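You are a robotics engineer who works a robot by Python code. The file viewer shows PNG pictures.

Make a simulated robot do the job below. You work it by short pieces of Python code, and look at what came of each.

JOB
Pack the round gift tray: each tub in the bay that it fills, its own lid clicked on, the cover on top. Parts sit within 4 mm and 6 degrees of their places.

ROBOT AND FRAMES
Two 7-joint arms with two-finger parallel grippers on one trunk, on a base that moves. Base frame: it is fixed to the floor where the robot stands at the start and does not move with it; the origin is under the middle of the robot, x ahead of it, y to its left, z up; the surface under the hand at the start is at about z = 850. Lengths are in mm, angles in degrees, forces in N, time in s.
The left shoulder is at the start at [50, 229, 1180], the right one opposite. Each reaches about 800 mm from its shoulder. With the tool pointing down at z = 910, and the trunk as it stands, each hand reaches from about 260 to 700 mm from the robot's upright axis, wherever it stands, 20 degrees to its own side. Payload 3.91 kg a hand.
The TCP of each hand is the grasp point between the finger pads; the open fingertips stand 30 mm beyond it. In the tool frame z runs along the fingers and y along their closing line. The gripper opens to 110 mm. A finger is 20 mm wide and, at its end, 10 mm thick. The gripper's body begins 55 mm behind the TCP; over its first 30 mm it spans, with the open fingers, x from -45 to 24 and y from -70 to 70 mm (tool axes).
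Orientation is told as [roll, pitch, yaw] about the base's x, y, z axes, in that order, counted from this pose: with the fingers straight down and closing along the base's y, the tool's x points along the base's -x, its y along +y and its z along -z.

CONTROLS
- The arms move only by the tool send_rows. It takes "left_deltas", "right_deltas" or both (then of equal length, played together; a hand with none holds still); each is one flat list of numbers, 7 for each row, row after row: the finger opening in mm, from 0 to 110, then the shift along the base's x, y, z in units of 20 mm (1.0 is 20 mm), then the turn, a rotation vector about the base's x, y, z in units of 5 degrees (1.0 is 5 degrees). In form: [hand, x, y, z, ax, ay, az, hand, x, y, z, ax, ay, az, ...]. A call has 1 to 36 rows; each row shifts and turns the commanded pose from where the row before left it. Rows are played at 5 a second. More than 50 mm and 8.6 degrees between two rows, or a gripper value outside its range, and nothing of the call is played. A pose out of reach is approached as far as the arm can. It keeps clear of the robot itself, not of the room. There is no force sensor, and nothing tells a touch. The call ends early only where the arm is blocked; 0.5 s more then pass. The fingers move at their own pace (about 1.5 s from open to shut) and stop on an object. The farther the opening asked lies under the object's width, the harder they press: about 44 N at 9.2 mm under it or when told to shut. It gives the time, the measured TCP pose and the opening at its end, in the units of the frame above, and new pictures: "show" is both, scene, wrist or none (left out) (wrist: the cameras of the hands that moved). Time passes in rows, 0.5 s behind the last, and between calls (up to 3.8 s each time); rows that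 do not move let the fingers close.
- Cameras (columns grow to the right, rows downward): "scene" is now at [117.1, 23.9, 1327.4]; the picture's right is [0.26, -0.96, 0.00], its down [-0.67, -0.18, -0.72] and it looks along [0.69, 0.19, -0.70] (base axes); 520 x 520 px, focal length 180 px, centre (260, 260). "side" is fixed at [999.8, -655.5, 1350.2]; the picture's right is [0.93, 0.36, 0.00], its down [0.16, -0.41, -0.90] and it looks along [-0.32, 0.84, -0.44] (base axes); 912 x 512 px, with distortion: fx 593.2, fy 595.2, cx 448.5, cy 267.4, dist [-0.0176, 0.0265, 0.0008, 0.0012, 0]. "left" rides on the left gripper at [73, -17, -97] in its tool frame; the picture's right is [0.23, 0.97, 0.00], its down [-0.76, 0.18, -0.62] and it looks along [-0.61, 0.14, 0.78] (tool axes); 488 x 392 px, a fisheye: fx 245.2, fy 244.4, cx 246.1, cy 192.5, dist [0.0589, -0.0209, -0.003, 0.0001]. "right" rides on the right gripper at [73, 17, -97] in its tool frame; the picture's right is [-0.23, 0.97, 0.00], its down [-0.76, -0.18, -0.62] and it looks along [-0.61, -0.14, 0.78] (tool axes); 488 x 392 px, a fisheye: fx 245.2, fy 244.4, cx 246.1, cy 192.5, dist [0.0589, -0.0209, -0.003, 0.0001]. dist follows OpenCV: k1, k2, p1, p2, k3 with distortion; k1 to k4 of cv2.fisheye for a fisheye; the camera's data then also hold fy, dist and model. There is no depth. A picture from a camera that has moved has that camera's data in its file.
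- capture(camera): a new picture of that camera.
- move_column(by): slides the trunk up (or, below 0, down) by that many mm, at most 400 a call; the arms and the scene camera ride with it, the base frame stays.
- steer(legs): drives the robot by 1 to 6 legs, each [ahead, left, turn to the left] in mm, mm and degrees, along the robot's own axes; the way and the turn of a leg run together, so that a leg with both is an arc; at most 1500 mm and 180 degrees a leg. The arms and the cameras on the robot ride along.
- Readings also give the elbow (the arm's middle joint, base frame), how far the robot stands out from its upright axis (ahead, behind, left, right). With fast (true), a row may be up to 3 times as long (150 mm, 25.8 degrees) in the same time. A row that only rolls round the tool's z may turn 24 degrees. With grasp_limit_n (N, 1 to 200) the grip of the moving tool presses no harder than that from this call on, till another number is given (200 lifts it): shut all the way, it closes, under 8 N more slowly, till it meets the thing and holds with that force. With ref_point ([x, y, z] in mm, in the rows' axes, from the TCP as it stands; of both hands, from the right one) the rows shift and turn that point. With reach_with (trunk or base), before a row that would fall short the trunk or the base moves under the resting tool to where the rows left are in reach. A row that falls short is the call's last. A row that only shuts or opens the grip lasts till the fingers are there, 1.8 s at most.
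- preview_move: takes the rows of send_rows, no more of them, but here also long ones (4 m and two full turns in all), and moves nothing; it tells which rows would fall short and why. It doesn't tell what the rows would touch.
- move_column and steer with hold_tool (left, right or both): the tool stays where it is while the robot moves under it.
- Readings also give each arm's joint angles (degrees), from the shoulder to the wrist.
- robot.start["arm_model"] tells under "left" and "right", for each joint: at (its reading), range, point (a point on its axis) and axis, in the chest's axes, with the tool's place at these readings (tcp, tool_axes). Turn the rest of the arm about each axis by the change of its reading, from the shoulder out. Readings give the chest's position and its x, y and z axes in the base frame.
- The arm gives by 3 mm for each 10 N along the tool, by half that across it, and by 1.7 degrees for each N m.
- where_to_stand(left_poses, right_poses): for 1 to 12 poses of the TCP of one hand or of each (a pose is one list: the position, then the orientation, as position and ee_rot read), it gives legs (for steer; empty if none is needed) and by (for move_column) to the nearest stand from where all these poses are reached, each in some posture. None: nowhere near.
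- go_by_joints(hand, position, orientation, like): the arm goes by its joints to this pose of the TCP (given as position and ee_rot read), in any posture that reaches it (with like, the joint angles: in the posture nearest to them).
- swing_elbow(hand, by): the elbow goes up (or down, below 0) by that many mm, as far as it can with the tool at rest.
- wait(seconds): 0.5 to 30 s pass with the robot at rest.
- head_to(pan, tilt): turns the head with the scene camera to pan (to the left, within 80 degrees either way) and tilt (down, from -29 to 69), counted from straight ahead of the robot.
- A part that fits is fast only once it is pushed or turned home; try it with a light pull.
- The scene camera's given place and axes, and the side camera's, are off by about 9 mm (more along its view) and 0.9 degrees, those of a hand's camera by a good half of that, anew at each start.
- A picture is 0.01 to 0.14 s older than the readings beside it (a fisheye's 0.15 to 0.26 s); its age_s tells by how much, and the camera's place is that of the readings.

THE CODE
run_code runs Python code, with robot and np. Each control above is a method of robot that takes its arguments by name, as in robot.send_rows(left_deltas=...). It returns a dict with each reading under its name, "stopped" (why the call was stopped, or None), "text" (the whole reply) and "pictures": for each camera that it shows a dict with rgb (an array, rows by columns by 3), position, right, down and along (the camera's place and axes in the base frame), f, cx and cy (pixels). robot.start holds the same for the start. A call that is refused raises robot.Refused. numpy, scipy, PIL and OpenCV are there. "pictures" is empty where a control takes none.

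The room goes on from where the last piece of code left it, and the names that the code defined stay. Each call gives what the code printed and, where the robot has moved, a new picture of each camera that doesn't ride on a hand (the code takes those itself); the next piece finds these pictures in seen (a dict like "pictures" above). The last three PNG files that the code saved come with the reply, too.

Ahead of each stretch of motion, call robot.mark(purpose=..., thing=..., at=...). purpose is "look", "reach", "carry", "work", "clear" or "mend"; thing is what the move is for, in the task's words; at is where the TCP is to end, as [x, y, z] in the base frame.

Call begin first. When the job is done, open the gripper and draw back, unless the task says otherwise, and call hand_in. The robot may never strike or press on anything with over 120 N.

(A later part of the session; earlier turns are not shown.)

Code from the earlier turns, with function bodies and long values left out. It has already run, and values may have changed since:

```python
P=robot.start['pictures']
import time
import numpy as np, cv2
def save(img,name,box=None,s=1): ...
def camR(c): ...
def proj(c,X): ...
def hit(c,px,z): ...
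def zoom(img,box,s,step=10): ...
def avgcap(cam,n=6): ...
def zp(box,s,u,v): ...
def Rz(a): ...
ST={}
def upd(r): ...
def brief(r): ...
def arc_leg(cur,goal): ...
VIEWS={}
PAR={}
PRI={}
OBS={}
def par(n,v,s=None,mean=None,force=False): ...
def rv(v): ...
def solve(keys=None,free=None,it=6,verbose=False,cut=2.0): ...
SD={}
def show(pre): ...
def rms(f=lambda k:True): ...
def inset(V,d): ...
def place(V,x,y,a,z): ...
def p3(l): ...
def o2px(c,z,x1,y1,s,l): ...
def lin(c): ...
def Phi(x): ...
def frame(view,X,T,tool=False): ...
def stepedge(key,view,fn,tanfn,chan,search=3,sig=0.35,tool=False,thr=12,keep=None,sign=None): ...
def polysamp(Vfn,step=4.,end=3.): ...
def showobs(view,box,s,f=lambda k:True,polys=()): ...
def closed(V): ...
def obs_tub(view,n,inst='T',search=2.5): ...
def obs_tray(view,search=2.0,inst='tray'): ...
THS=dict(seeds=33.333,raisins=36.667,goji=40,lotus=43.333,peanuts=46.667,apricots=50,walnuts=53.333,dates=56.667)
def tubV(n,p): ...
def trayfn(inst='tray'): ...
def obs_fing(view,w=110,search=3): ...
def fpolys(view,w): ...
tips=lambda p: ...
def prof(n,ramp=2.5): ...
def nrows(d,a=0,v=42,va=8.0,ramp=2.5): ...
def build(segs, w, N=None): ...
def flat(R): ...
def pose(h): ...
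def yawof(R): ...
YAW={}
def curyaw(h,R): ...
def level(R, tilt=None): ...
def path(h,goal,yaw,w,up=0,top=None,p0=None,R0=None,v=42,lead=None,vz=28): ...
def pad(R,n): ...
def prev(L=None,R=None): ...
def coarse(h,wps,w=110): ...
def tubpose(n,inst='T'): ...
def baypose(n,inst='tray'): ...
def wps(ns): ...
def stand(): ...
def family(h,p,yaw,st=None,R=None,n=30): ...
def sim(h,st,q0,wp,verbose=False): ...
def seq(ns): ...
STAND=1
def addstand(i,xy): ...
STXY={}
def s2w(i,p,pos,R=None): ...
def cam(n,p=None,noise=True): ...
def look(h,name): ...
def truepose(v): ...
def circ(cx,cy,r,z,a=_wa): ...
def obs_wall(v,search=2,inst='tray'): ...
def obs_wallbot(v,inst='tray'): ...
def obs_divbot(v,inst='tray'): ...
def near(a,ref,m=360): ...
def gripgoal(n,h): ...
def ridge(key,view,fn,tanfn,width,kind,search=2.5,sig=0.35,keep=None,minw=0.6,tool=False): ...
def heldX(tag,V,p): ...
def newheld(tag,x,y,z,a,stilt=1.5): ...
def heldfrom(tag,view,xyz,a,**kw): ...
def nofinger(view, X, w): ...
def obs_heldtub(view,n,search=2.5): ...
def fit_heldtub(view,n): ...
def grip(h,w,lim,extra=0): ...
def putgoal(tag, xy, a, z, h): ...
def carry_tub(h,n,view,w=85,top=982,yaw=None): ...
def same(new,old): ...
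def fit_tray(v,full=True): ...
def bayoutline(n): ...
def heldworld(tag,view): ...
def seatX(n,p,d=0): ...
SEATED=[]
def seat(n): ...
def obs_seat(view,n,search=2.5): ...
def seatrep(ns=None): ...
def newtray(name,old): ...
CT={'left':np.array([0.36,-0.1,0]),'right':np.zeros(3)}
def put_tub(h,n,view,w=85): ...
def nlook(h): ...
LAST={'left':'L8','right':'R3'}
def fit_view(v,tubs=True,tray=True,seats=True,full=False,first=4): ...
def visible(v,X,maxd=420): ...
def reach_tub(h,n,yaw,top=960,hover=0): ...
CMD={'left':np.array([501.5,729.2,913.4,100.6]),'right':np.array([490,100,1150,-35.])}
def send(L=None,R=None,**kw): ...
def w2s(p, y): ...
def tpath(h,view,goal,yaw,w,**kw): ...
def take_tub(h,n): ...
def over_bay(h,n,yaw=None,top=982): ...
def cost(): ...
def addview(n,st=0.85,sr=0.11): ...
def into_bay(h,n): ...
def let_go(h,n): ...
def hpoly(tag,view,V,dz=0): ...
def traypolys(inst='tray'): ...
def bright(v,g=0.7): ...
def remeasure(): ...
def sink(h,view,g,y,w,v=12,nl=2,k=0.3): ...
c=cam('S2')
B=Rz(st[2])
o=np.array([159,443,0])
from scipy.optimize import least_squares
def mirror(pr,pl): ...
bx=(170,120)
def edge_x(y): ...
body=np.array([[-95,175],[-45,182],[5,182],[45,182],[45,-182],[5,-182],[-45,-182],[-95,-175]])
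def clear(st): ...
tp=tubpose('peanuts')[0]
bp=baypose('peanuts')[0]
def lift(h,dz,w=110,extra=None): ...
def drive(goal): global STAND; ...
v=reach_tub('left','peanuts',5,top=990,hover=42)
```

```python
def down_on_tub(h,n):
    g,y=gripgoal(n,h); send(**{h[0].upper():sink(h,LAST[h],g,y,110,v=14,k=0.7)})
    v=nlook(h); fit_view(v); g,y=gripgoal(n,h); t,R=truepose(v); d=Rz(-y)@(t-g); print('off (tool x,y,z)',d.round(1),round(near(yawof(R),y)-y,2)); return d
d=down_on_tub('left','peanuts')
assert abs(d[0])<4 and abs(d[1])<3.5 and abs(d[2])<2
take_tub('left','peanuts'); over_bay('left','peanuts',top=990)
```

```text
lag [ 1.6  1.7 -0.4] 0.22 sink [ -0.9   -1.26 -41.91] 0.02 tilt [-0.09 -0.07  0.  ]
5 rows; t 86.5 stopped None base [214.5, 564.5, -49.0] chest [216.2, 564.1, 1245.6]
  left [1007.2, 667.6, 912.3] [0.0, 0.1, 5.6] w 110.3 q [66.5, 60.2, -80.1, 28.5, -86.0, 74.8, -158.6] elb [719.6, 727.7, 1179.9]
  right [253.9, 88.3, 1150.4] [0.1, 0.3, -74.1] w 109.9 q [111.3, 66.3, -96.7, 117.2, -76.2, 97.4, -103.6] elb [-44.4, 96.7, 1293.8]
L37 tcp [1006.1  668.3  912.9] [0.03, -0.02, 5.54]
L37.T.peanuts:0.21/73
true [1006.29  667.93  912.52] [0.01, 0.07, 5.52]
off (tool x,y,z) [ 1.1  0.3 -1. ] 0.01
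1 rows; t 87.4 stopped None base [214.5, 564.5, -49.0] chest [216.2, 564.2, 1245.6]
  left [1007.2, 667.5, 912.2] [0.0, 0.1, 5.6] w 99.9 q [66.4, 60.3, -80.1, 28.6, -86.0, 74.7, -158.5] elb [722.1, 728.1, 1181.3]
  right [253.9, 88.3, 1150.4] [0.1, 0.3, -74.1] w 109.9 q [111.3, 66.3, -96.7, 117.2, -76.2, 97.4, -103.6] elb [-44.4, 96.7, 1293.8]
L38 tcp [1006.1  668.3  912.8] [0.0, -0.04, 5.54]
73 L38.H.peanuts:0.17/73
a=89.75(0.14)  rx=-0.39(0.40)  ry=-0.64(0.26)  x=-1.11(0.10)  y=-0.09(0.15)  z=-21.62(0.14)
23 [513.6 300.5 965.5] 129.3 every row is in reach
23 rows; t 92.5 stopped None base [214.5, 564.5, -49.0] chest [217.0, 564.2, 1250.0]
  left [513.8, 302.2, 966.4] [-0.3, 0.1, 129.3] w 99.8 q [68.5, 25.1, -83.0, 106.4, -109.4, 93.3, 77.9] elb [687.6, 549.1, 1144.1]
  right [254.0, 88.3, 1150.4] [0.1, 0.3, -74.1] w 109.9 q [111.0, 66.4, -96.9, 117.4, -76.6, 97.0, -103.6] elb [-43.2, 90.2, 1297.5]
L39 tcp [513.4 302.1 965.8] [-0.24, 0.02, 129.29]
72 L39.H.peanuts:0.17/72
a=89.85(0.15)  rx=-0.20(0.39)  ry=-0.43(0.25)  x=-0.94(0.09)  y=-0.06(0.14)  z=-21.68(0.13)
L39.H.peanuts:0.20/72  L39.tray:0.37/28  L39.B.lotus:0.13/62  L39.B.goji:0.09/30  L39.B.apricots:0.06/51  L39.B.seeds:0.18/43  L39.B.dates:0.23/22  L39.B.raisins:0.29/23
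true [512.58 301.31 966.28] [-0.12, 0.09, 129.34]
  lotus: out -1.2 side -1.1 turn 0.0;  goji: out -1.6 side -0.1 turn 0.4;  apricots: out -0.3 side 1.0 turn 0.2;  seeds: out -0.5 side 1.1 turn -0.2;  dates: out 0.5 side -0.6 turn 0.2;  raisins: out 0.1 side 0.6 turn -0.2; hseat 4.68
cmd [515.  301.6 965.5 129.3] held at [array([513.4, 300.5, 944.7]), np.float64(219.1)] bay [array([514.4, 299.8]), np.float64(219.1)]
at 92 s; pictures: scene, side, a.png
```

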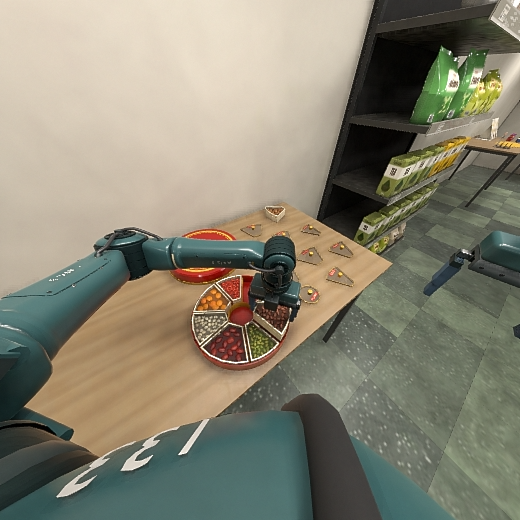

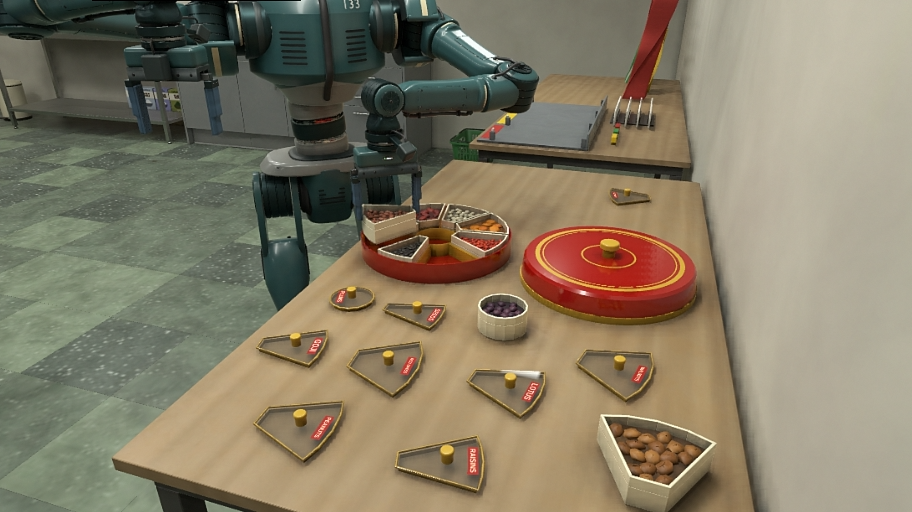

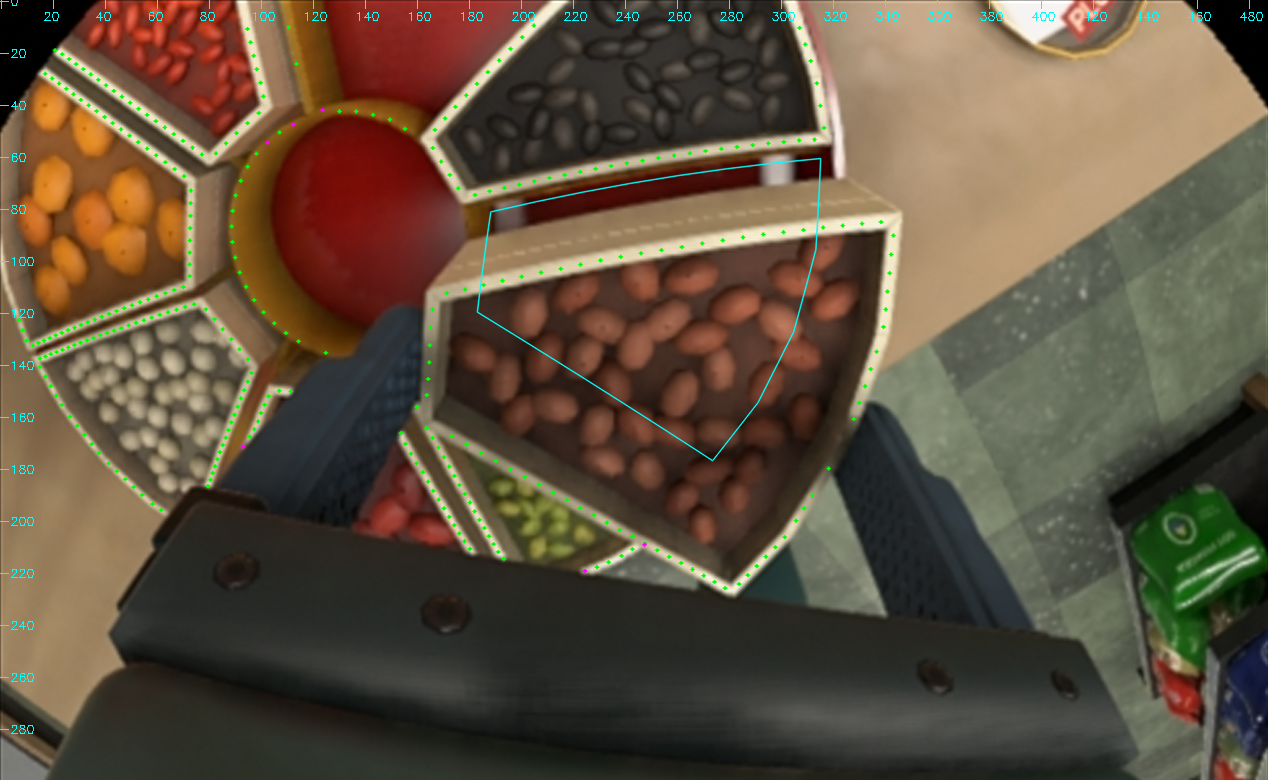

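```python
d=into_bay('left','peanuts')
assert d[2]<5.5 and np.abs(d[:2]).max()<2.5
let_go('left','peanuts')
save(zoom(VIEWS['L36']['rgb'],(370,20,488,150),9),'a.png')
save(zoom(VIEWS['L22']['rgb'],(360,0,488,220),6),'c.png')
```

```text
goal [513.7 300.5 920.7] drop 3.3
lag [-1.9 -0.1  0.8] -0.01 sink [  0.36  -0.82 -45.52] -0.07 tilt [-0.    0.15 -0.  ]
6 rows; t 94.0 stopped None base [214.5, 564.5, -49.0] chest [216.6, 565.0, 1249.2]
  left [515.1, 301.0, 920.2] [-0.1, 0.1, 129.2] w 99.8 q [65.6, 25.0, -87.1, 103.1, -113.3, 87.8, 76.3] elb [680.5, 552.0, 1129.0]
  right [253.9, 88.3, 1150.5] [0.1, 0.3, -74.1] w 109.9 q [111.1, 66.4, -96.9, 117.3, -76.5, 97.1, -103.6] elb [-45.8, 97.4, 1297.3]
L40 tcp [515.  302.1 919.6] [-0.11, 0.05, 129.23]
73 L40.H.peanuts:0.17/73
a=89.94(0.15)  rx=0.01(0.38)  ry=-0.22(0.26)  x=-0.98(0.09)  y=-0.10(0.14)  z=-21.71(0.13)
L40.H.peanuts:0.17/73  L40.tray:0.31/27  L40.B.lotus:0.13/38  L40.B.goji:0.08/22  L40.B.apricots:0.08/27  L40.B.seeds:0.20/41  L40.B.raisins:0.23/29
true [514.67 301.41 921.29] [-0.13, 0.12, 129.22]
cmd [515.4 300.8 920.  129.3] out/side/up [-1.4 -0.1  3.8] turn 0.1
1 rows; t 94.5 stopped None base [214.5, 564.5, -49.0] chest [216.6, 565.0, 1249.2]
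  left [515.2, 301.1, 920.2] [0.0, 0.1, 129.2] w 109.9 q [65.5, 25.0, -87.0, 103.1, -113.3, 87.8, 76.2] elb [681.9, 552.2, 1130.7]
  right [253.9, 88.3, 1150.4] [0.1, 0.2, -74.1] w 109.9 q [111.0, 66.4, -96.9, 117.3, -76.5, 97.1, -103.6] elb [-45.8, 97.4, 1297.3]
L41 tcp [515.1 302.1 919.7] [-0.05, 0.06, 129.27]
L41.B.peanuts:0.19/54  L41.tray:0.29/26  L41.B.lotus:0.14/30  L41.B.goji:0.09/21  L41.B.apricots:0.08/26  L41.B.seeds:0.18/42  L41.B.raisins:0.22/30
true [515.16 301.37 919.27] [0.11, 0.13, 129.28]
  lotus: out -1.3 side -1.1 turn -0.0;  goji: out -1.7 side -0.1 turn 0.4;  apricots: out -0.5 side 1.0 turn 0.2;  seeds: out -0.7 side 1.2 turn -0.2;  dates: out 0.3 side -0.6 turn 0.2;  raisins: out -0.3 side 0.7 turn -0.2;  peanuts: out -1.8 side -0.3 turn -0.1; hseat 4.69
at 95 s; pictures: scene, side, b.png, a.png, c.png
```

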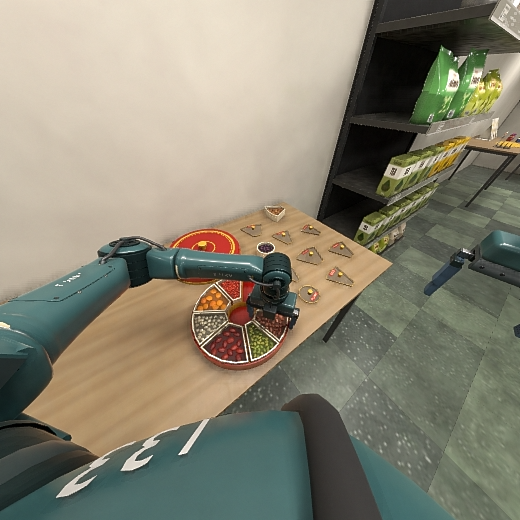

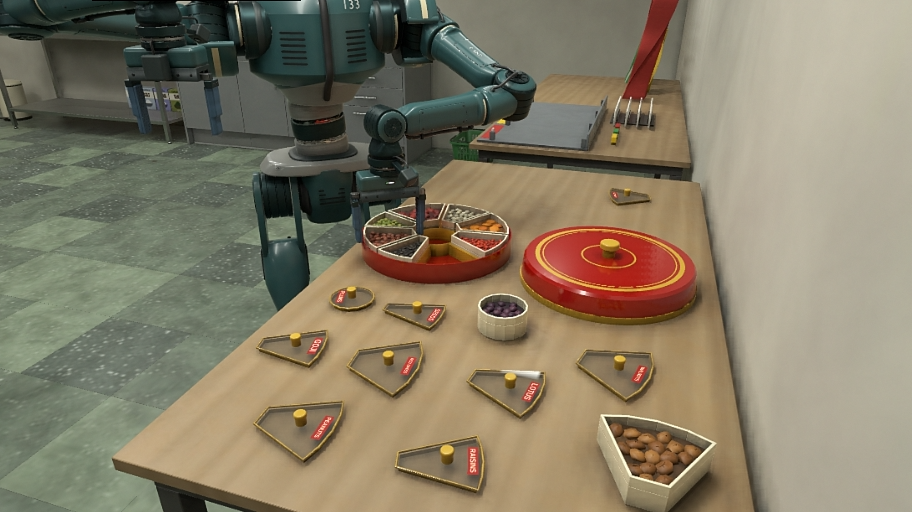

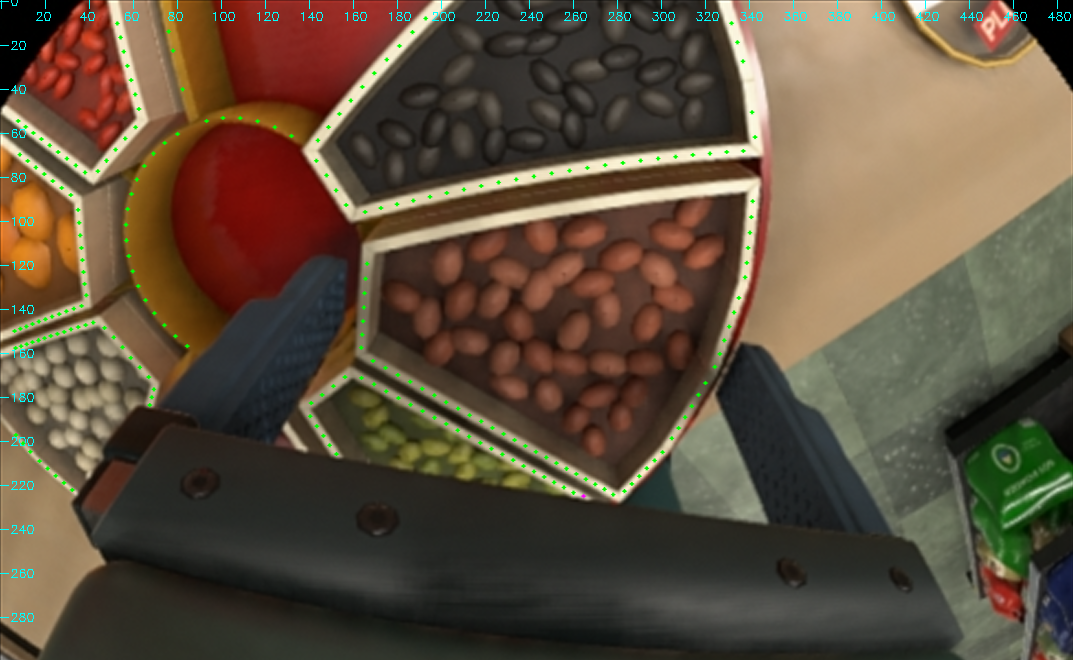

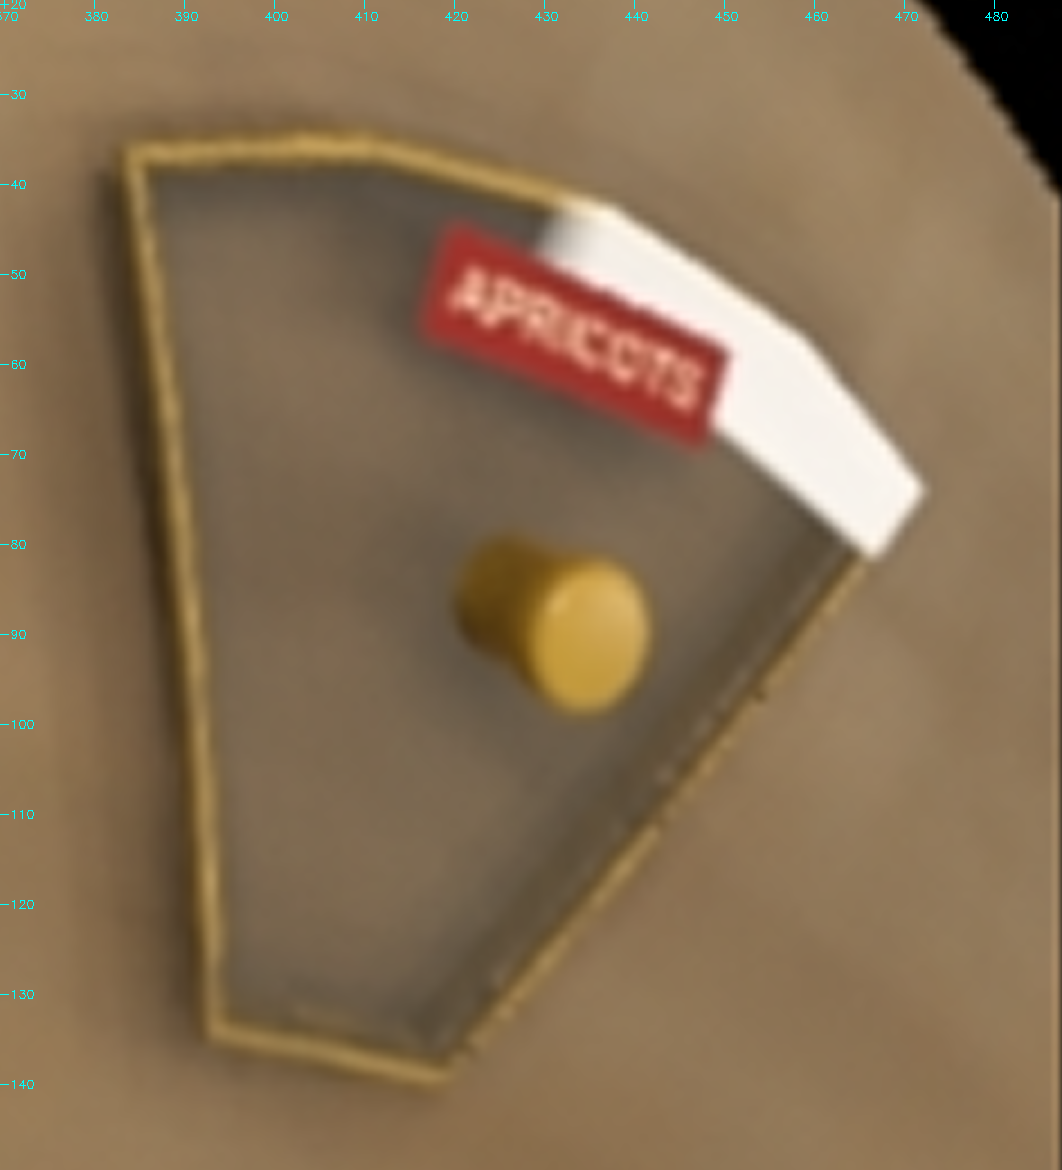

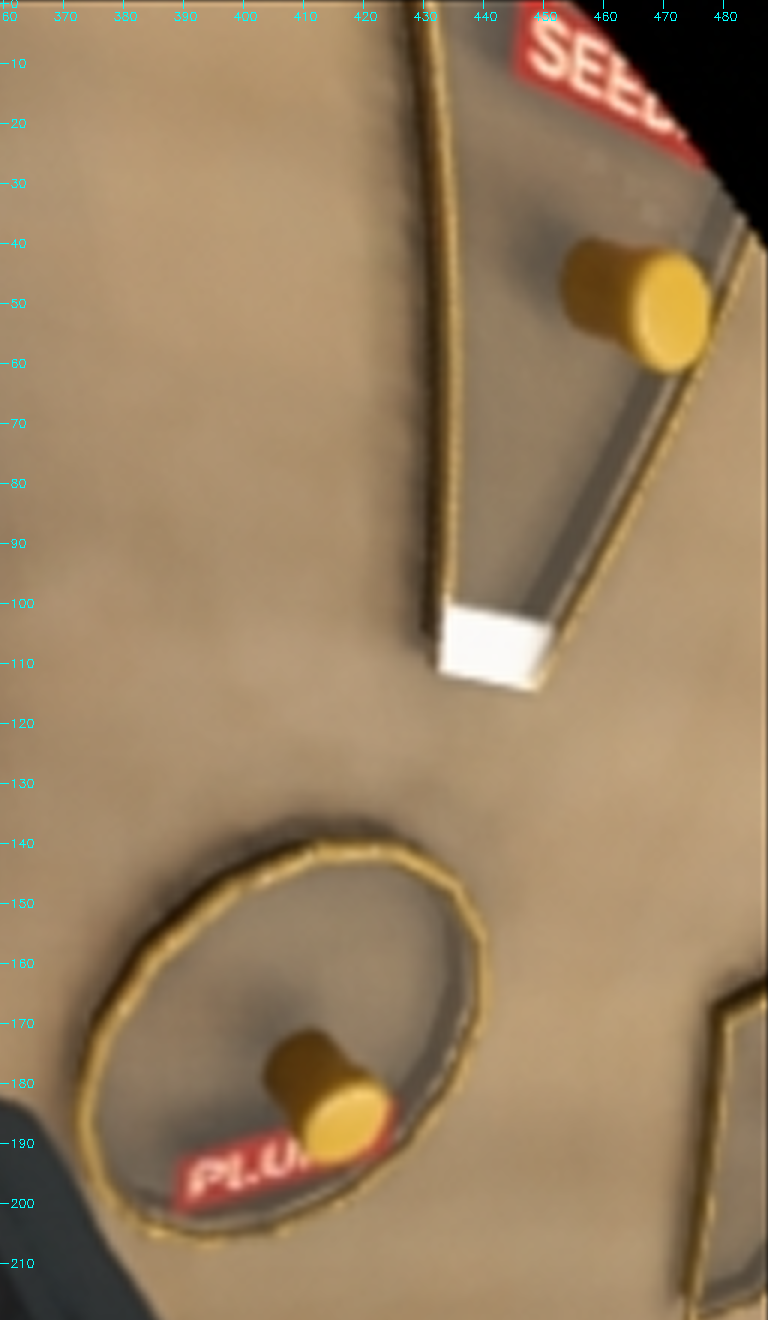

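```python
def free6(view,n):
    tag='T'+n; bak={k:PAR[k] for k in PAR if k.startswith(f'H.{tag}.')}; bp_={k:PRI[k] for k in bak}
    PRI[f'H.{tag}.rx']=(0,5);PRI[f'H.{tag}.ry']=(0,5)
    fit_heldtub(view,n); out=[PAR[f'H.{tag}.{k}'] for k in('x','y','z','rx','ry')]; del OBS[f'{view}.H.{n}']; PAR.update(bak); PRI.update(bp_); return np.array(out)
for n,a,b in (('lotus','L7','L8'),('goji','L12','L13'),('apricots','L17','L18'),('seeds','L22','L23'),('dates','L27','L28'),('raisins','L33','L34'),('peanuts','L40','L41')):
    print(n); A=free6(a,n); B_=free6(b,n); print('   change',(B_-A).round(2))
S=avgcap('side'); save(zoom(S['rgb'],(355,190,520,290),9),'a.png')
```

```text
lotus
63 L7.H.lotus:0.14/63
a=89.97(0.19)  rx=-0.48(0.44)  ry=-0.30(0.31)  x=-0.01(0.10)  y=-0.10(0.18)  z=-20.42(0.15)
70 L8.H.lotus:0.15/70
a=89.87(0.17)  rx=-1.42(0.42)  ry=-0.57(0.26)  x=-0.27(0.11)  y=1.70(0.15)  z=-22.37(0.15)
   change [-0.26  1.8  -1.95 -0.94 -0.27]
goji
71 L12.H.goji:0.12/71
a=-89.95(0.15)  rx=-0.12(0.46)  ry=0.32(0.53)  x=-4.49(0.08)  y=0.05(0.14)  z=-21.28(0.29)
71 L13.H.goji:0.13/71
a=-90.05(0.15)  rx=-0.03(0.47)  ry=0.22(0.54)  x=-3.99(0.08)  y=-0.22(0.14)  z=-22.77(0.30)
   change [ 0.5  -0.27 -1.48  0.09 -0.1 ]
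apricots
69 L17.H.apricots:0.16/69
a=-90.36(0.09)  rx=-0.72(0.35)  ry=0.90(0.40)  x=-0.22(0.06)  y=0.22(0.10)  z=-22.34(0.26)
76 L18.H.apricots:0.13/76
a=-90.26(0.10)  rx=-0.36(0.37)  ry=0.29(0.40)  x=-0.23(0.06)  y=0.15(0.11)  z=-23.98(0.25)
   change [-0.01 -0.07 -1.64  0.36 -0.6 ]
seeds
51 L22.H.seeds:0.08/51
a=90.59(0.40)  rx=0.94(0.80)  ry=1.41(0.68)  x=-0.80(0.13)  y=-0.42(0.40)  z=-22.44(0.27)
56 L23.H.seeds:0.10/56
a=90.26(0.31)  rx=0.08(0.61)  ry=0.69(0.42)  x=-0.73(0.13)  y=-0.27(0.24)  z=-23.50(0.19)
   change [ 0.07  0.15 -1.06 -0.86 -0.71]
dates
76 L27.H.dates:0.16/76
a=-89.94(0.08)  rx=-0.48(0.35)  ry=1.03(0.35)  x=-0.82(0.06)  y=0.00(0.10)  z=-21.85(0.24)
79 L28.H.dates:0.18/79
a=-89.95(0.08)  rx=-0.51(0.36)  ry=0.75(0.35)  x=-1.04(0.06)  y=-0.09(0.10)  z=-23.57(0.23)
   change [-0.22 -0.1  -1.72 -0.03 -0.28]
raisins
61 L33.H.raisins:0.10/61
a=89.94(0.25)  rx=0.02(0.57)  ry=0.23(0.44)  x=-1.02(0.11)  y=-0.11(0.26)  z=-21.31(0.20)
66 L34.H.raisins:0.12/66
a=90.12(0.23)  rx=0.14(0.51)  ry=0.17(0.36)  x=-0.96(0.11)  y=-1.66(0.20)  z=-23.37(0.17)
   change [ 0.06 -1.55 -2.06  0.11 -0.06]
peanuts
73 L40.H.peanuts:0.17/73
a=89.92(0.15)  rx=-0.03(0.39)  ry=-0.26(0.26)  x=-0.98(0.09)  y=-0.09(0.15)  z=-21.72(0.13)
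77 L41.H.peanuts:0.17/77
a=89.74(0.15)  rx=-0.56(0.40)  ry=-0.77(0.26)  x=-1.03(0.10)  y=-0.06(0.15)  z=-23.04(0.13)
   change [-0.05  0.02 -1.32 -0.53 -0.51]
at 95 s; pictures: a.png
```

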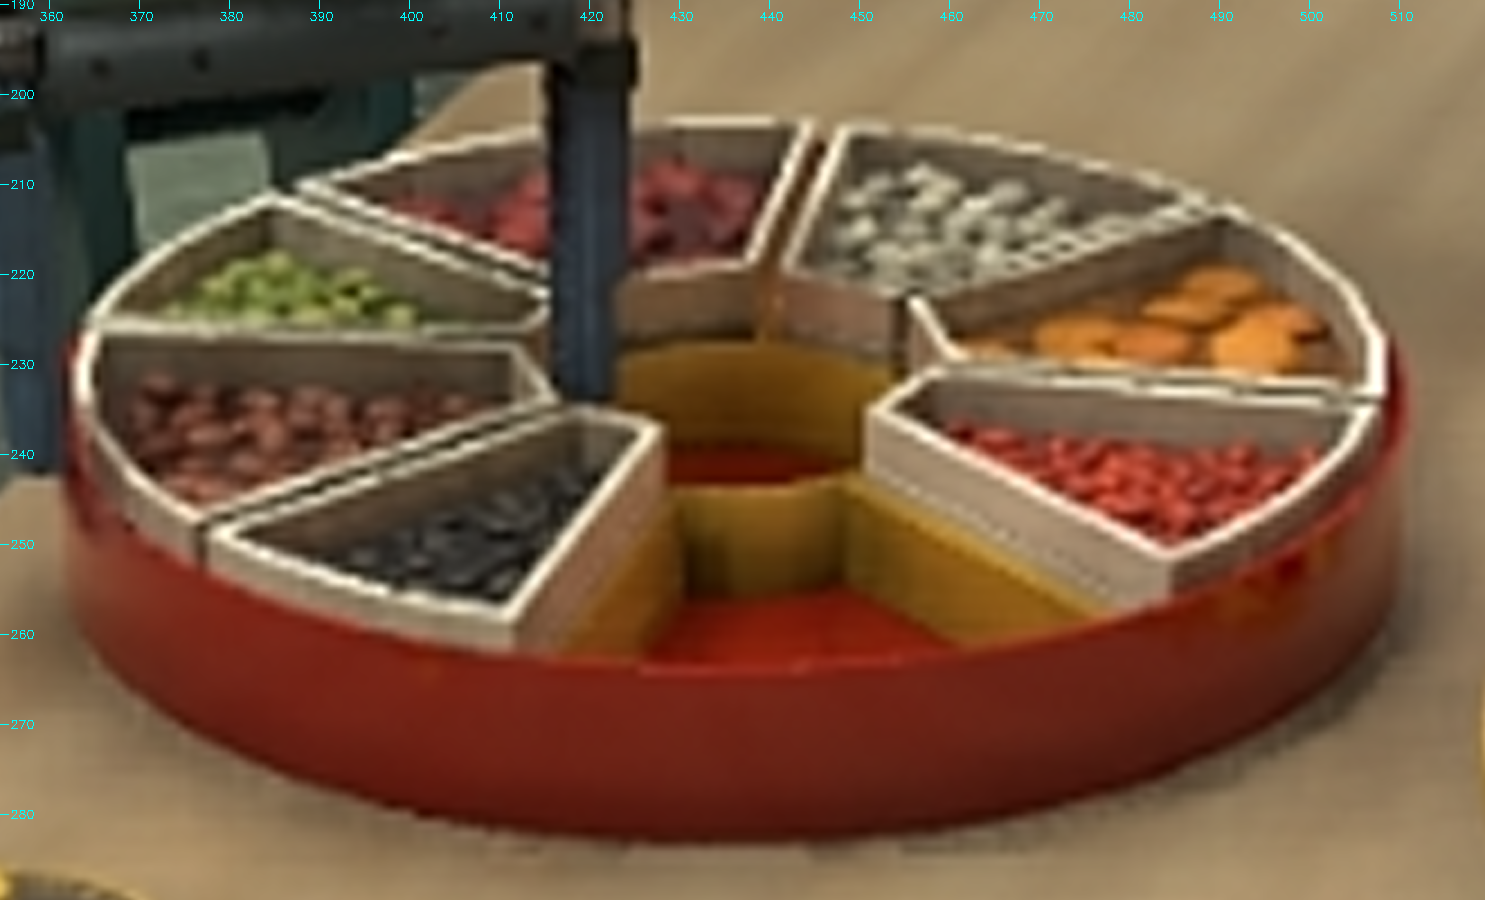

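```python
for k in ('left','right','side','scene'):
    for q,s in (('k1',0.3),('k2',0.3),('cx',0.7),('cy',0.7),('asp',0.15)): par(f'm.{k}.{q}',0,s)
def cam(n,p=None,noise=True):
    p=PAR if p is None else p; c=VIEWS[n]; k=c['cam']
    if '_R' not in c: c['_R']=camR(c)
    R=c['_R']; d={q:c[q] for q in ('f','fy','cx','cy','dist','model','rgb') if q in c}
    pos=np.array(c['position'])+R.T@np.array([p[f'm.{k}.t{a}'] for a in 'xyz'])
    R=rv([p[f'm.{k}.r{a}'] for a in 'xyz'])@R
    s=1+p[f'm.{k}.f']/100; d['fy']=d.get('fy',d['f'])*s; d['f']=d['f']*s
    if k in('left','right'):
        d['dist']=np.array(d['dist'])+[p[f'm.{k}.k1']/100,p[f'm.{k}.k2']/100,0,0]; d['cx']+=p[f'm.{k}.cx']; d['cy']+=p[f'm.{k}.cy']; d['fy']*=1+p[f'm.{k}.asp']/100
    if noise and k!='side':
        pos=pos+np.array([p[f'v.{n}.t{a}'] for a in 'xyz']); R=R@rv([p[f'v.{n}.r{a}'] for a in 'xyz']).T
        pos,B=s2w(c['stand'],p,pos); R=R@B.T
    d.update(position=pos,right=R[0],down=R[1],along=R[2]); return d
for k in [k for k in OBS if '.H.' in k]: del OBS[k]
remeasure()
t=time.time(); solve(free=lambda q:not q.endswith(('k1','k2','cx','cy','asp')),it=3); print(cost(),time.time()-t)
bak=dict(PAR)
for k in('left','right'):
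    PRI[f'm.{k}.f']=(0,1);PRI[f'm.{k}.k1']=(0,2);PRI[f'm.{k}.k2']=(0,2);PRI[f'm.{k}.cx']=(0,2);PRI[f'm.{k}.cy']=(0,2);PRI[f'm.{k}.asp']=(0,.5)
solve(it=4); print(cost())
for q in('m.left.','m.right.','tray.','zt','h','S.','F.','b.'): show(q)
print([(v,round(PAR[f'v.{v}.tz'],1)) for v in VIEWS if v[0]=='L' and any(OBS[k]['view']==v and not OBS[k]['tool'] for k in OBS)])
```

```text
(np.float64(2189.7), np.float64(267.7)) 7.211670160293579
(np.float64(2169.1), np.float64(256.4))
asp=0.02(0.05)  cx=-0.10(0.25)  cy=0.47(0.15)  f=-0.07(0.12)  k1=-0.21(0.13)  k2=-0.00(0.09)  rx=0.06(0.05)  ry=-0.41(0.06)  rz=-0.25(0.03)  tx=-2.06(0.09)  ty=6.09(0.28)  tz=-0.77(0.53)
asp=-0.09(0.08)  cx=0.35(0.69)  cy=0.29(0.55)  f=-0.13(0.16)  k1=-0.04(0.25)  k2=0.00(0.15)  rx=0.02(0.13)  ry=-0.01(0.14)  rz=-0.34(0.04)  tx=-1.54(0.23)  ty=-1.42(0.32)  tz=14.36(0.52)
a=9.04(0.03)  rhub=41.26(0.04)  rout=149.48(0.22)  rwall=148.26(0.11)  x=588.55(0.18)  y=360.02(0.18)
zt=850.74(0.63)
div=28.29(0.33)  floor=3.30(0.38)  knob=22.00(0.00)  lid=8.00(0.00)  seat=4.71(0.12)  tub=40.51(0.35)  wall=38.32(0.33)
Ro=145.75(0.16)  g=3.02(0.05)  ri=45.81(0.14)
t=9.28(0.09)  x=9.72(0.05)  y=0.82(0.13)  z=30.00(0.40)
0.a=-0.08(0.09)  0.x=-0.20(0.92)  0.y=1.90(0.93)  1.a=0.00(0.00)  1.x=0.00(0.00)  1.y=0.00(0.00)  2.a=0.02(0.05)  2.x=-0.48(0.41)  2.y=-0.52(0.54)
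[('L0', np.float64(-0.5)), ('L1', np.float64(-0.4)), ('L2', np.float64(0.3)), ('L3', np.float64(-2.1)), ('L5', np.float64(1.7)), ('L6', np.float64(1.3)), ('L7', np.float64(0.2)), ('L8', np.float64(0.1)), ('L9', np.float64(-0.3)), ('L11', np.float64(1.7)), ('L12', np.float64(0.6)), ('L13', np.float64(-1.4)), ('L14', np.float64(-1.1)), ('L16', np.float64(0.6)), ('L17', np.float64(0.1)), ('L18', np.float64(-1.3)), ('L19', np.float64(0.2)), ('L21', np.float64(-0.2)), ('L22', np.float64(0.7)), ('L23', np.float64(-1.4)), ('L24', np.float64(0.3)), ('L26', np.float64(0.9)), ('L27', np.float64(0.3)), ('L28', np.float64(-1.4)), ('L29', np.float64(3.6)), ('L31', np.float64(-0.5)), ('L32', np.float64(-0.5)), ('L33', np.float64(0.9)), ('L34', np.float64(-0.6)), ('L35', np.float64(-1.2)), ('L36', np.float64(-0.3)), ('L37', np.float64(-0.2)), ('L39', np.float64(0.5)), ('L40', np.float64(1.6)), ('L41', np.float64(-0.5))]
at 95 s; pictures: none, as the robot has not moved
```

```python
for k in('left','right'):
    for q,s in (('f',0.15),('k1',0.2),('k2',0.1),('cx',0.4),('cy',0.4),('asp',0.05)): PRI[f'm.{k}.{q}']=(0,s)
v=nlook('left'); same(v,'L41'); free6('L41','peanuts'); free6(v,'peanuts')
save(np.vstack([zoom(VIEWS[q]['rgb'],(130,50,370,240),4) for q in('L41',v)]),'a.png')
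# heights of the tubs per view, relative to the dividers of the same view
for vv in ('L18','L26','L27','L28','L31','L34','L39','L41',v):
    if vv==v: fit_view(v)
    b=dict(PAR); bp_=dict(PRI); ks=[k for k in OBS if OBS[k]['view']==vv and not OBS[k]['tool']]
    for n in SEATED: PRI[f'B.{n}.dz']=(0,5)
    solve(keys=ks,free=lambda q:q.startswith('B.'))
    print(vv,[(k.split('.')[2],round(PAR[f"B.{k.split('.')[2]}.dz"],1),round(SD[f"B.{k.split('.')[2]}.dz"],1)) for k in ks if '.B.' in k])
    PAR.update(b); PRI.update(bp_)
```

```text
L42 tcp [515.1 302.1 919.7] [-0.05, 0.06, 129.27]
77 L41.H.peanuts:0.18/77
a=89.75(0.15)  rx=-0.54(0.40)  ry=-0.77(0.26)  x=-1.06(0.10)  y=-0.08(0.15)  z=-22.90(0.13)
77 L42.H.peanuts:0.18/77
a=89.75(0.15)  rx=-0.55(0.40)  ry=-0.78(0.26)  x=-1.06(0.10)  y=-0.07(0.15)  z=-22.90(0.13)
L18 [('apricots', np.float64(-0.1), np.float64(0.1)), ('lotus', np.float64(1.1), np.float64(1.1)), ('goji', np.float64(-0.0), np.float64(0.1))]
L26 [('lotus', np.float64(-0.2), np.float64(0.4)), ('goji', np.float64(0.6), np.float64(0.4)), ('apricots', np.float64(0.0), np.float64(0.3)), ('seeds', np.float64(0.8), np.float64(1.1))]
L27 [('lotus', np.float64(-0.0), np.float64(0.2)), ('goji', np.float64(0.8), np.float64(0.9)), ('apricots', np.float64(0.2), np.float64(0.6)), ('seeds', np.float64(-0.3), np.float64(2.0))]
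L28 [('dates', np.float64(-0.1), np.float64(0.1)), ('lotus', np.float64(0.3), np.float64(0.2)), ('goji', np.float64(1.0), np.float64(0.9)), ('apricots', np.float64(0.0), np.float64(0.6)), ('seeds', np.float64(-0.3), np.float64(2.0))]
L31 [('lotus', np.float64(3.6), np.float64(1.9)), ('goji', np.float64(0.5), np.float64(1.1)), ('apricots', np.float64(0.3), np.float64(0.3)), ('seeds', np.float64(-1.3), np.float64(1.5)), ('dates', np.float64(0.6), np.float64(1.5))]
L34 [('raisins', np.float64(-0.0), np.float64(0.1)), ('goji', np.float64(0.3), np.float64(0.9)), ('apricots', np.float64(0.0), np.float64(0.3)), ('seeds', np.float64(-0.6), np.float64(0.9)), ('dates', np.float64(-0.9), np.float64(0.5))]
L39 [('lotus', np.float64(0.6), np.float64(0.3)), ('goji', np.float64(0.4), np.float64(1.2)), ('apricots', np.float64(-0.2), np.float64(0.5)), ('seeds', np.float64(-0.0), np.float64(0.2)), ('dates', np.float64(-0.7), np.float64(1.6)), ('raisins', np.float64(0.1), np.float64(2.3))]
L41 [('peanuts', np.float64(0.4), np.float64(0.1)), ('lotus', np.float64(0.1), np.float64(0.3)), ('goji', np.float64(0.3), np.float64(0.8)), ('apricots', np.float64(-0.4), np.float64(0.7)), ('seeds', np.float64(-0.1), np.float64(0.1)), ('raisins', np.float64(-0.4), np.float64(1.1))]
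L42.tray:0.37/27  L42.B.lotus:0.15/30  L42.B.goji:0.07/21  L42.B.apricots:0.08/26  L42.B.seeds:0.18/42  L42.B.raisins:0.23/30  L42.B.peanuts:0.25/77
true [515.08 301.5  919.09] [0.04, 0.19, 129.27]
L42 [('lotus', np.float64(0.0), np.float64(0.3)), ('goji', np.float64(0.3), np.float64(0.8)), ('apricots', np.float64(-0.4), np.float64(0.7)), ('seeds', np.float64(-0.1), np.float64(0.1)), ('raisins', np.float64(-0.4), np.float64(1.1)), ('peanuts', np.float64(0.4), np.float64(0.1))]
at 95 s; pictures: a.png
```

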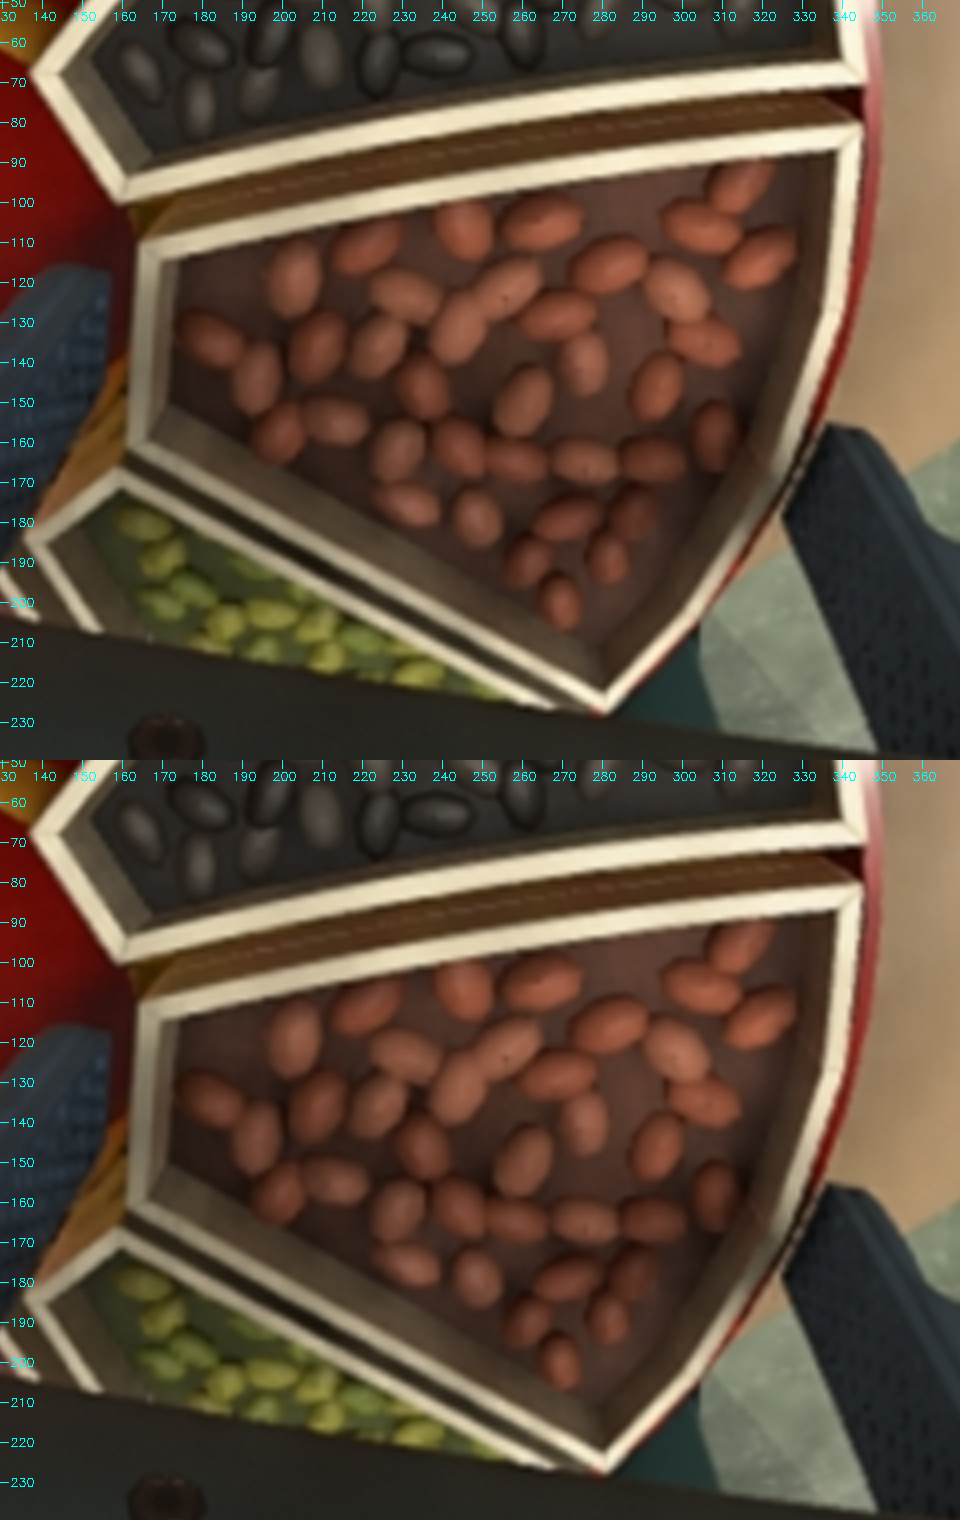

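```python
par('D.e',1.0,1); par('D.rk',8,1.5); par('P.r',38,3); par('D.rp',38,3); PRI['hlid']=(8,3); PRI['hknob']=(23,3)
NP=16
def ngon(r,n=NP): a=np.arange(n)*2*np.pi/n; return r*np.c_[np.cos(a),np.sin(a)]
def lidV(n,p): return inset(tubV(n,p),p['D.e']) if n!='plums' else ngon(p['D.rp'])
def lidX(n,p): return place(lidV(n,p),p[f'D.{n}.x'],p[f'D.{n}.y'],p[f'D.{n}.a'],p['zt']+p['hlid'])
def centroid(V):
    W=np.roll(V,-1,0); cr=V[:,0]*W[:,1]-V[:,1]*W[:,0]; return ((V+W)*cr[:,None]).sum(0)/(3*cr.sum())
def initlid(n,view,px):
    X=hit(cam(view),np.array(px,float),PAR['zt']+8)[:,:2]; i=X[:2].mean(0); o=X[2:].mean(0); a=np.degrees(np.arctan2(*(o-i)[::-1]))
    V=tubV(n,PAR); m=(V[[0,1,5,6]].mean(0)); c=X.mean(0)-Rz(a)[:2,:2]@m
    for k,v in zip('xya',(*c,a)): par(f'D.{n}.{k}',v,force=True)
    par(f'K.{n}',centroid(V)[0],4,force=True)
f=lambda l:o2px(P['side'],850,1200,950,1.2,l)
for n,l in dict(seeds=[(985,730),(1012,730),(950,613),(1050,611)],goji=[(1184,889),(1217,881),(1118,797),(1230,762)],dates=[(1155,707),(1207,702),(1089,613),(1252,591)],peanuts=[(1343,761),(1385,759),(1290,660),(1426,642)],lotus=[(1135,492),(1174,495),(1102,381),(1231,389)],raisins=[(1360,532),(1388,523),(1289,438),(1388,403)],walnuts=[(1007,325),(1058,335),(977,216),(1133,243)]).items(): initlid(n,'S0',f(l))
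initlid('apricots','L36',[(393,135),(419,139),(384,36),(472,74)])
q=hit(cam('S0'),f([(992,810)])[0],858)
for k,v in zip('xya',(q[0],q[1],0)): par(f'D.plums.{k}',v,force=True)
par('K.plums',0,0.01)
LIDS=list(THS)+['plums']
def obs_lid(view,n,search=2.5):
    fn,tf=polysamp(lambda p:lidX(n,p),step=4,end=3); return ridge(f'{view}.D.{n}',view,fn,tf,2.0,'gold',search,sig=0.4,minw=0.5)
def knobxy(n,p): a=np.radians(p[f'D.{n}.a']); return np.array([p[f'D.{n}.x']+p[f'K.{n}']*np.cos(a),p[f'D.{n}.y']+p[f'K.{n}']*np.sin(a)])
_ka=np.radians(np.arange(0,360,15.)); _kt=np.c_[-np.sin(_ka),np.cos(_ka),0*_ka]
def obs_knob(view,n,search=2.5):
    return stepedge(f'{view}.K.{n}',view,lambda p:circ(*knobxy(n,p),p['D.rk'],p['zt']+p['hknob'],_ka),lambda p:_kt,(.6,.6,-.6),search,sig=0.5,thr=8)
LV=['R0','R1','R2','R3','S0','L21','L22','L35','L36','L5','L26']
for it,s in enumerate((3.5,2)):
    for v in LV:
        for n in LIDS:
            if v=='S0' or visible(v,lidX(n,PAR),520):
                obs_lid(v,n,s)
                if it: obs_knob(v,n,s)
    solve(keys=[k for k in OBS if '.D.' in k or '.K.' in k],free=lambda q:q[:2] in('D.','K.') or q in('hlid','hknob'))
for v in LV:
    for n in LIDS:
        if f'{v}.K.{n}' in OBS: obs_knob(v,n,1.5)
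solve(it=4)
rms(lambda k:'.D.' in k or '.K.' in k)
for q in('D.','K.','h','m.right.'): show(q)
print({n:round(centroid(tubV(n,PAR))[0],1) for n in THS})
save(showobs('R3',(150,40,420,280),5),'a.png'); save(showobs('L22',(350,0,488,230),5),'b.png'); save(showobs('S0',(240,275,670,500),3.6),'c.png')
```

```text
R0.D.goji:0.24/26  R0.D.plums:0.26/39  R1.D.plums:0.24/35  R3.D.seeds:0.32/31  R3.D.goji:0.32/36  R3.D.dates:0.43/31  R3.D.plums:0.24/43  S0.D.seeds:0.33/46  S0.D.raisins:0.16/66  S0.D.goji:0.26/53  S0.D.lotus:0.18/54  S0.D.peanuts:0.24/74  S0.D.walnuts:0.22/65  S0.D.dates:0.17/76  S0.D.plums:0.37/41  L21.D.seeds:0.10/48  L21.D.goji:0.25/43  L21.D.plums:0.23/48  L22.D.seeds:0.24/30  L22.D.goji:0.18/23  L22.D.plums:0.41/45  L35.D.seeds:0.18/38  L35.D.plums:0.16/31  L36.D.apricots:0.16/63  L5.D.seeds:0.28/11  L26.D.seeds:0.32/34  R0.K.goji:0.15/24  R0.K.plums:0.13/24  R1.K.plums:0.22/24  R3.K.seeds:0.17/24  R3.K.goji:0.19/24  R3.K.dates:0.15/24  R3.K.plums:0.14/24  S0.K.seeds:0.21/24  S0.K.raisins:0.15/24  S0.K.goji:0.15/24  S0.K.lotus:0.17/24  S0.K.peanuts:0.15/24  S0.D.apricots:0.17/4  S0.K.apricots:0.28/13  S0.K.walnuts:0.18/24  S0.K.dates:0.14/24  S0.K.plums:0.20/24  L21.K.seeds:0.17/24  L21.K.goji:0.09/8  L21.K.plums:0.31/21  L22.K.seeds:0.24/24  L22.K.plums:0.35/23  L35.K.plums:0.16/24  L36.K.apricots:0.28/24  L26.K.seeds:0.27/24
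apricots.a=-166.15(0.21)  apricots.x=923.45(0.44)  apricots.y=815.49(0.49)  dates.a=7.00(0.21)  dates.x=670.65(0.37)  dates.y=-37.62(0.41)  e=0.91(0.04)  goji.a=14.55(0.16)  goji.x=520.60(0.35)  goji.y=-47.07(0.40)  lotus.a=-4.99(0.26)  lotus.x=842.55(0.42)  lotus.y=-25.55(0.45)  peanuts.a=4.90(0.21)  peanuts.x=624.29(0.45)  peanuts.y=-189.27(0.50)  plums.a=-2.16(0.66)  plums.x=533.53(0.27)  plums.y=113.32(0.28)  raisins.a=19.00(0.21)  raisins.x=812.08(0.48)  raisins.y=-184.93(0.52)  rk=7.46(0.03)  rp=37.77(0.06)  seeds.a=1.10(0.12)  seeds.x=649.25(0.28)  seeds.y=106.40(0.29)  walnuts.a=-10.70(0.25)  walnuts.x=974.87(0.44)  walnuts.y=68.81(0.49)
apricots=6.71(0.18)  dates=5.38(0.23)  goji=7.72(0.18)  lotus=7.31(0.26)  peanuts=6.82(0.24)  plums=-0.00(0.01)  raisins=8.07(0.21)  seeds=8.50(0.14)  walnuts=5.95(0.26)
div=28.52(0.30)  floor=3.53(0.36)  knob=22.65(0.29)  lid=7.34(0.29)  seat=4.67(0.11)  tub=40.78(0.32)  wall=38.47(0.31)
asp=-0.05(0.04)  cx=0.15(0.33)  cy=0.05(0.29)  f=-0.07(0.10)  k1=-0.08(0.11)  k2=-0.00(0.07)  rx=0.02(0.09)  ry=0.05(0.09)  rz=-0.32(0.04)  tx=-1.50(0.18)  ty=-1.54(0.31)  tz=14.21(0.47)
{'seeds': np.float64(8.5), 'raisins': np.float64(8.1), 'goji': np.float64(7.7), 'lotus': np.float64(7.3), 'peanuts': np.float64(6.9), 'apricots': np.float64(6.4), 'walnuts': np.float64(6.0), 'dates': np.float64(5.5)}
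at 95 s; pictures: a.png, b.png, c.png
```

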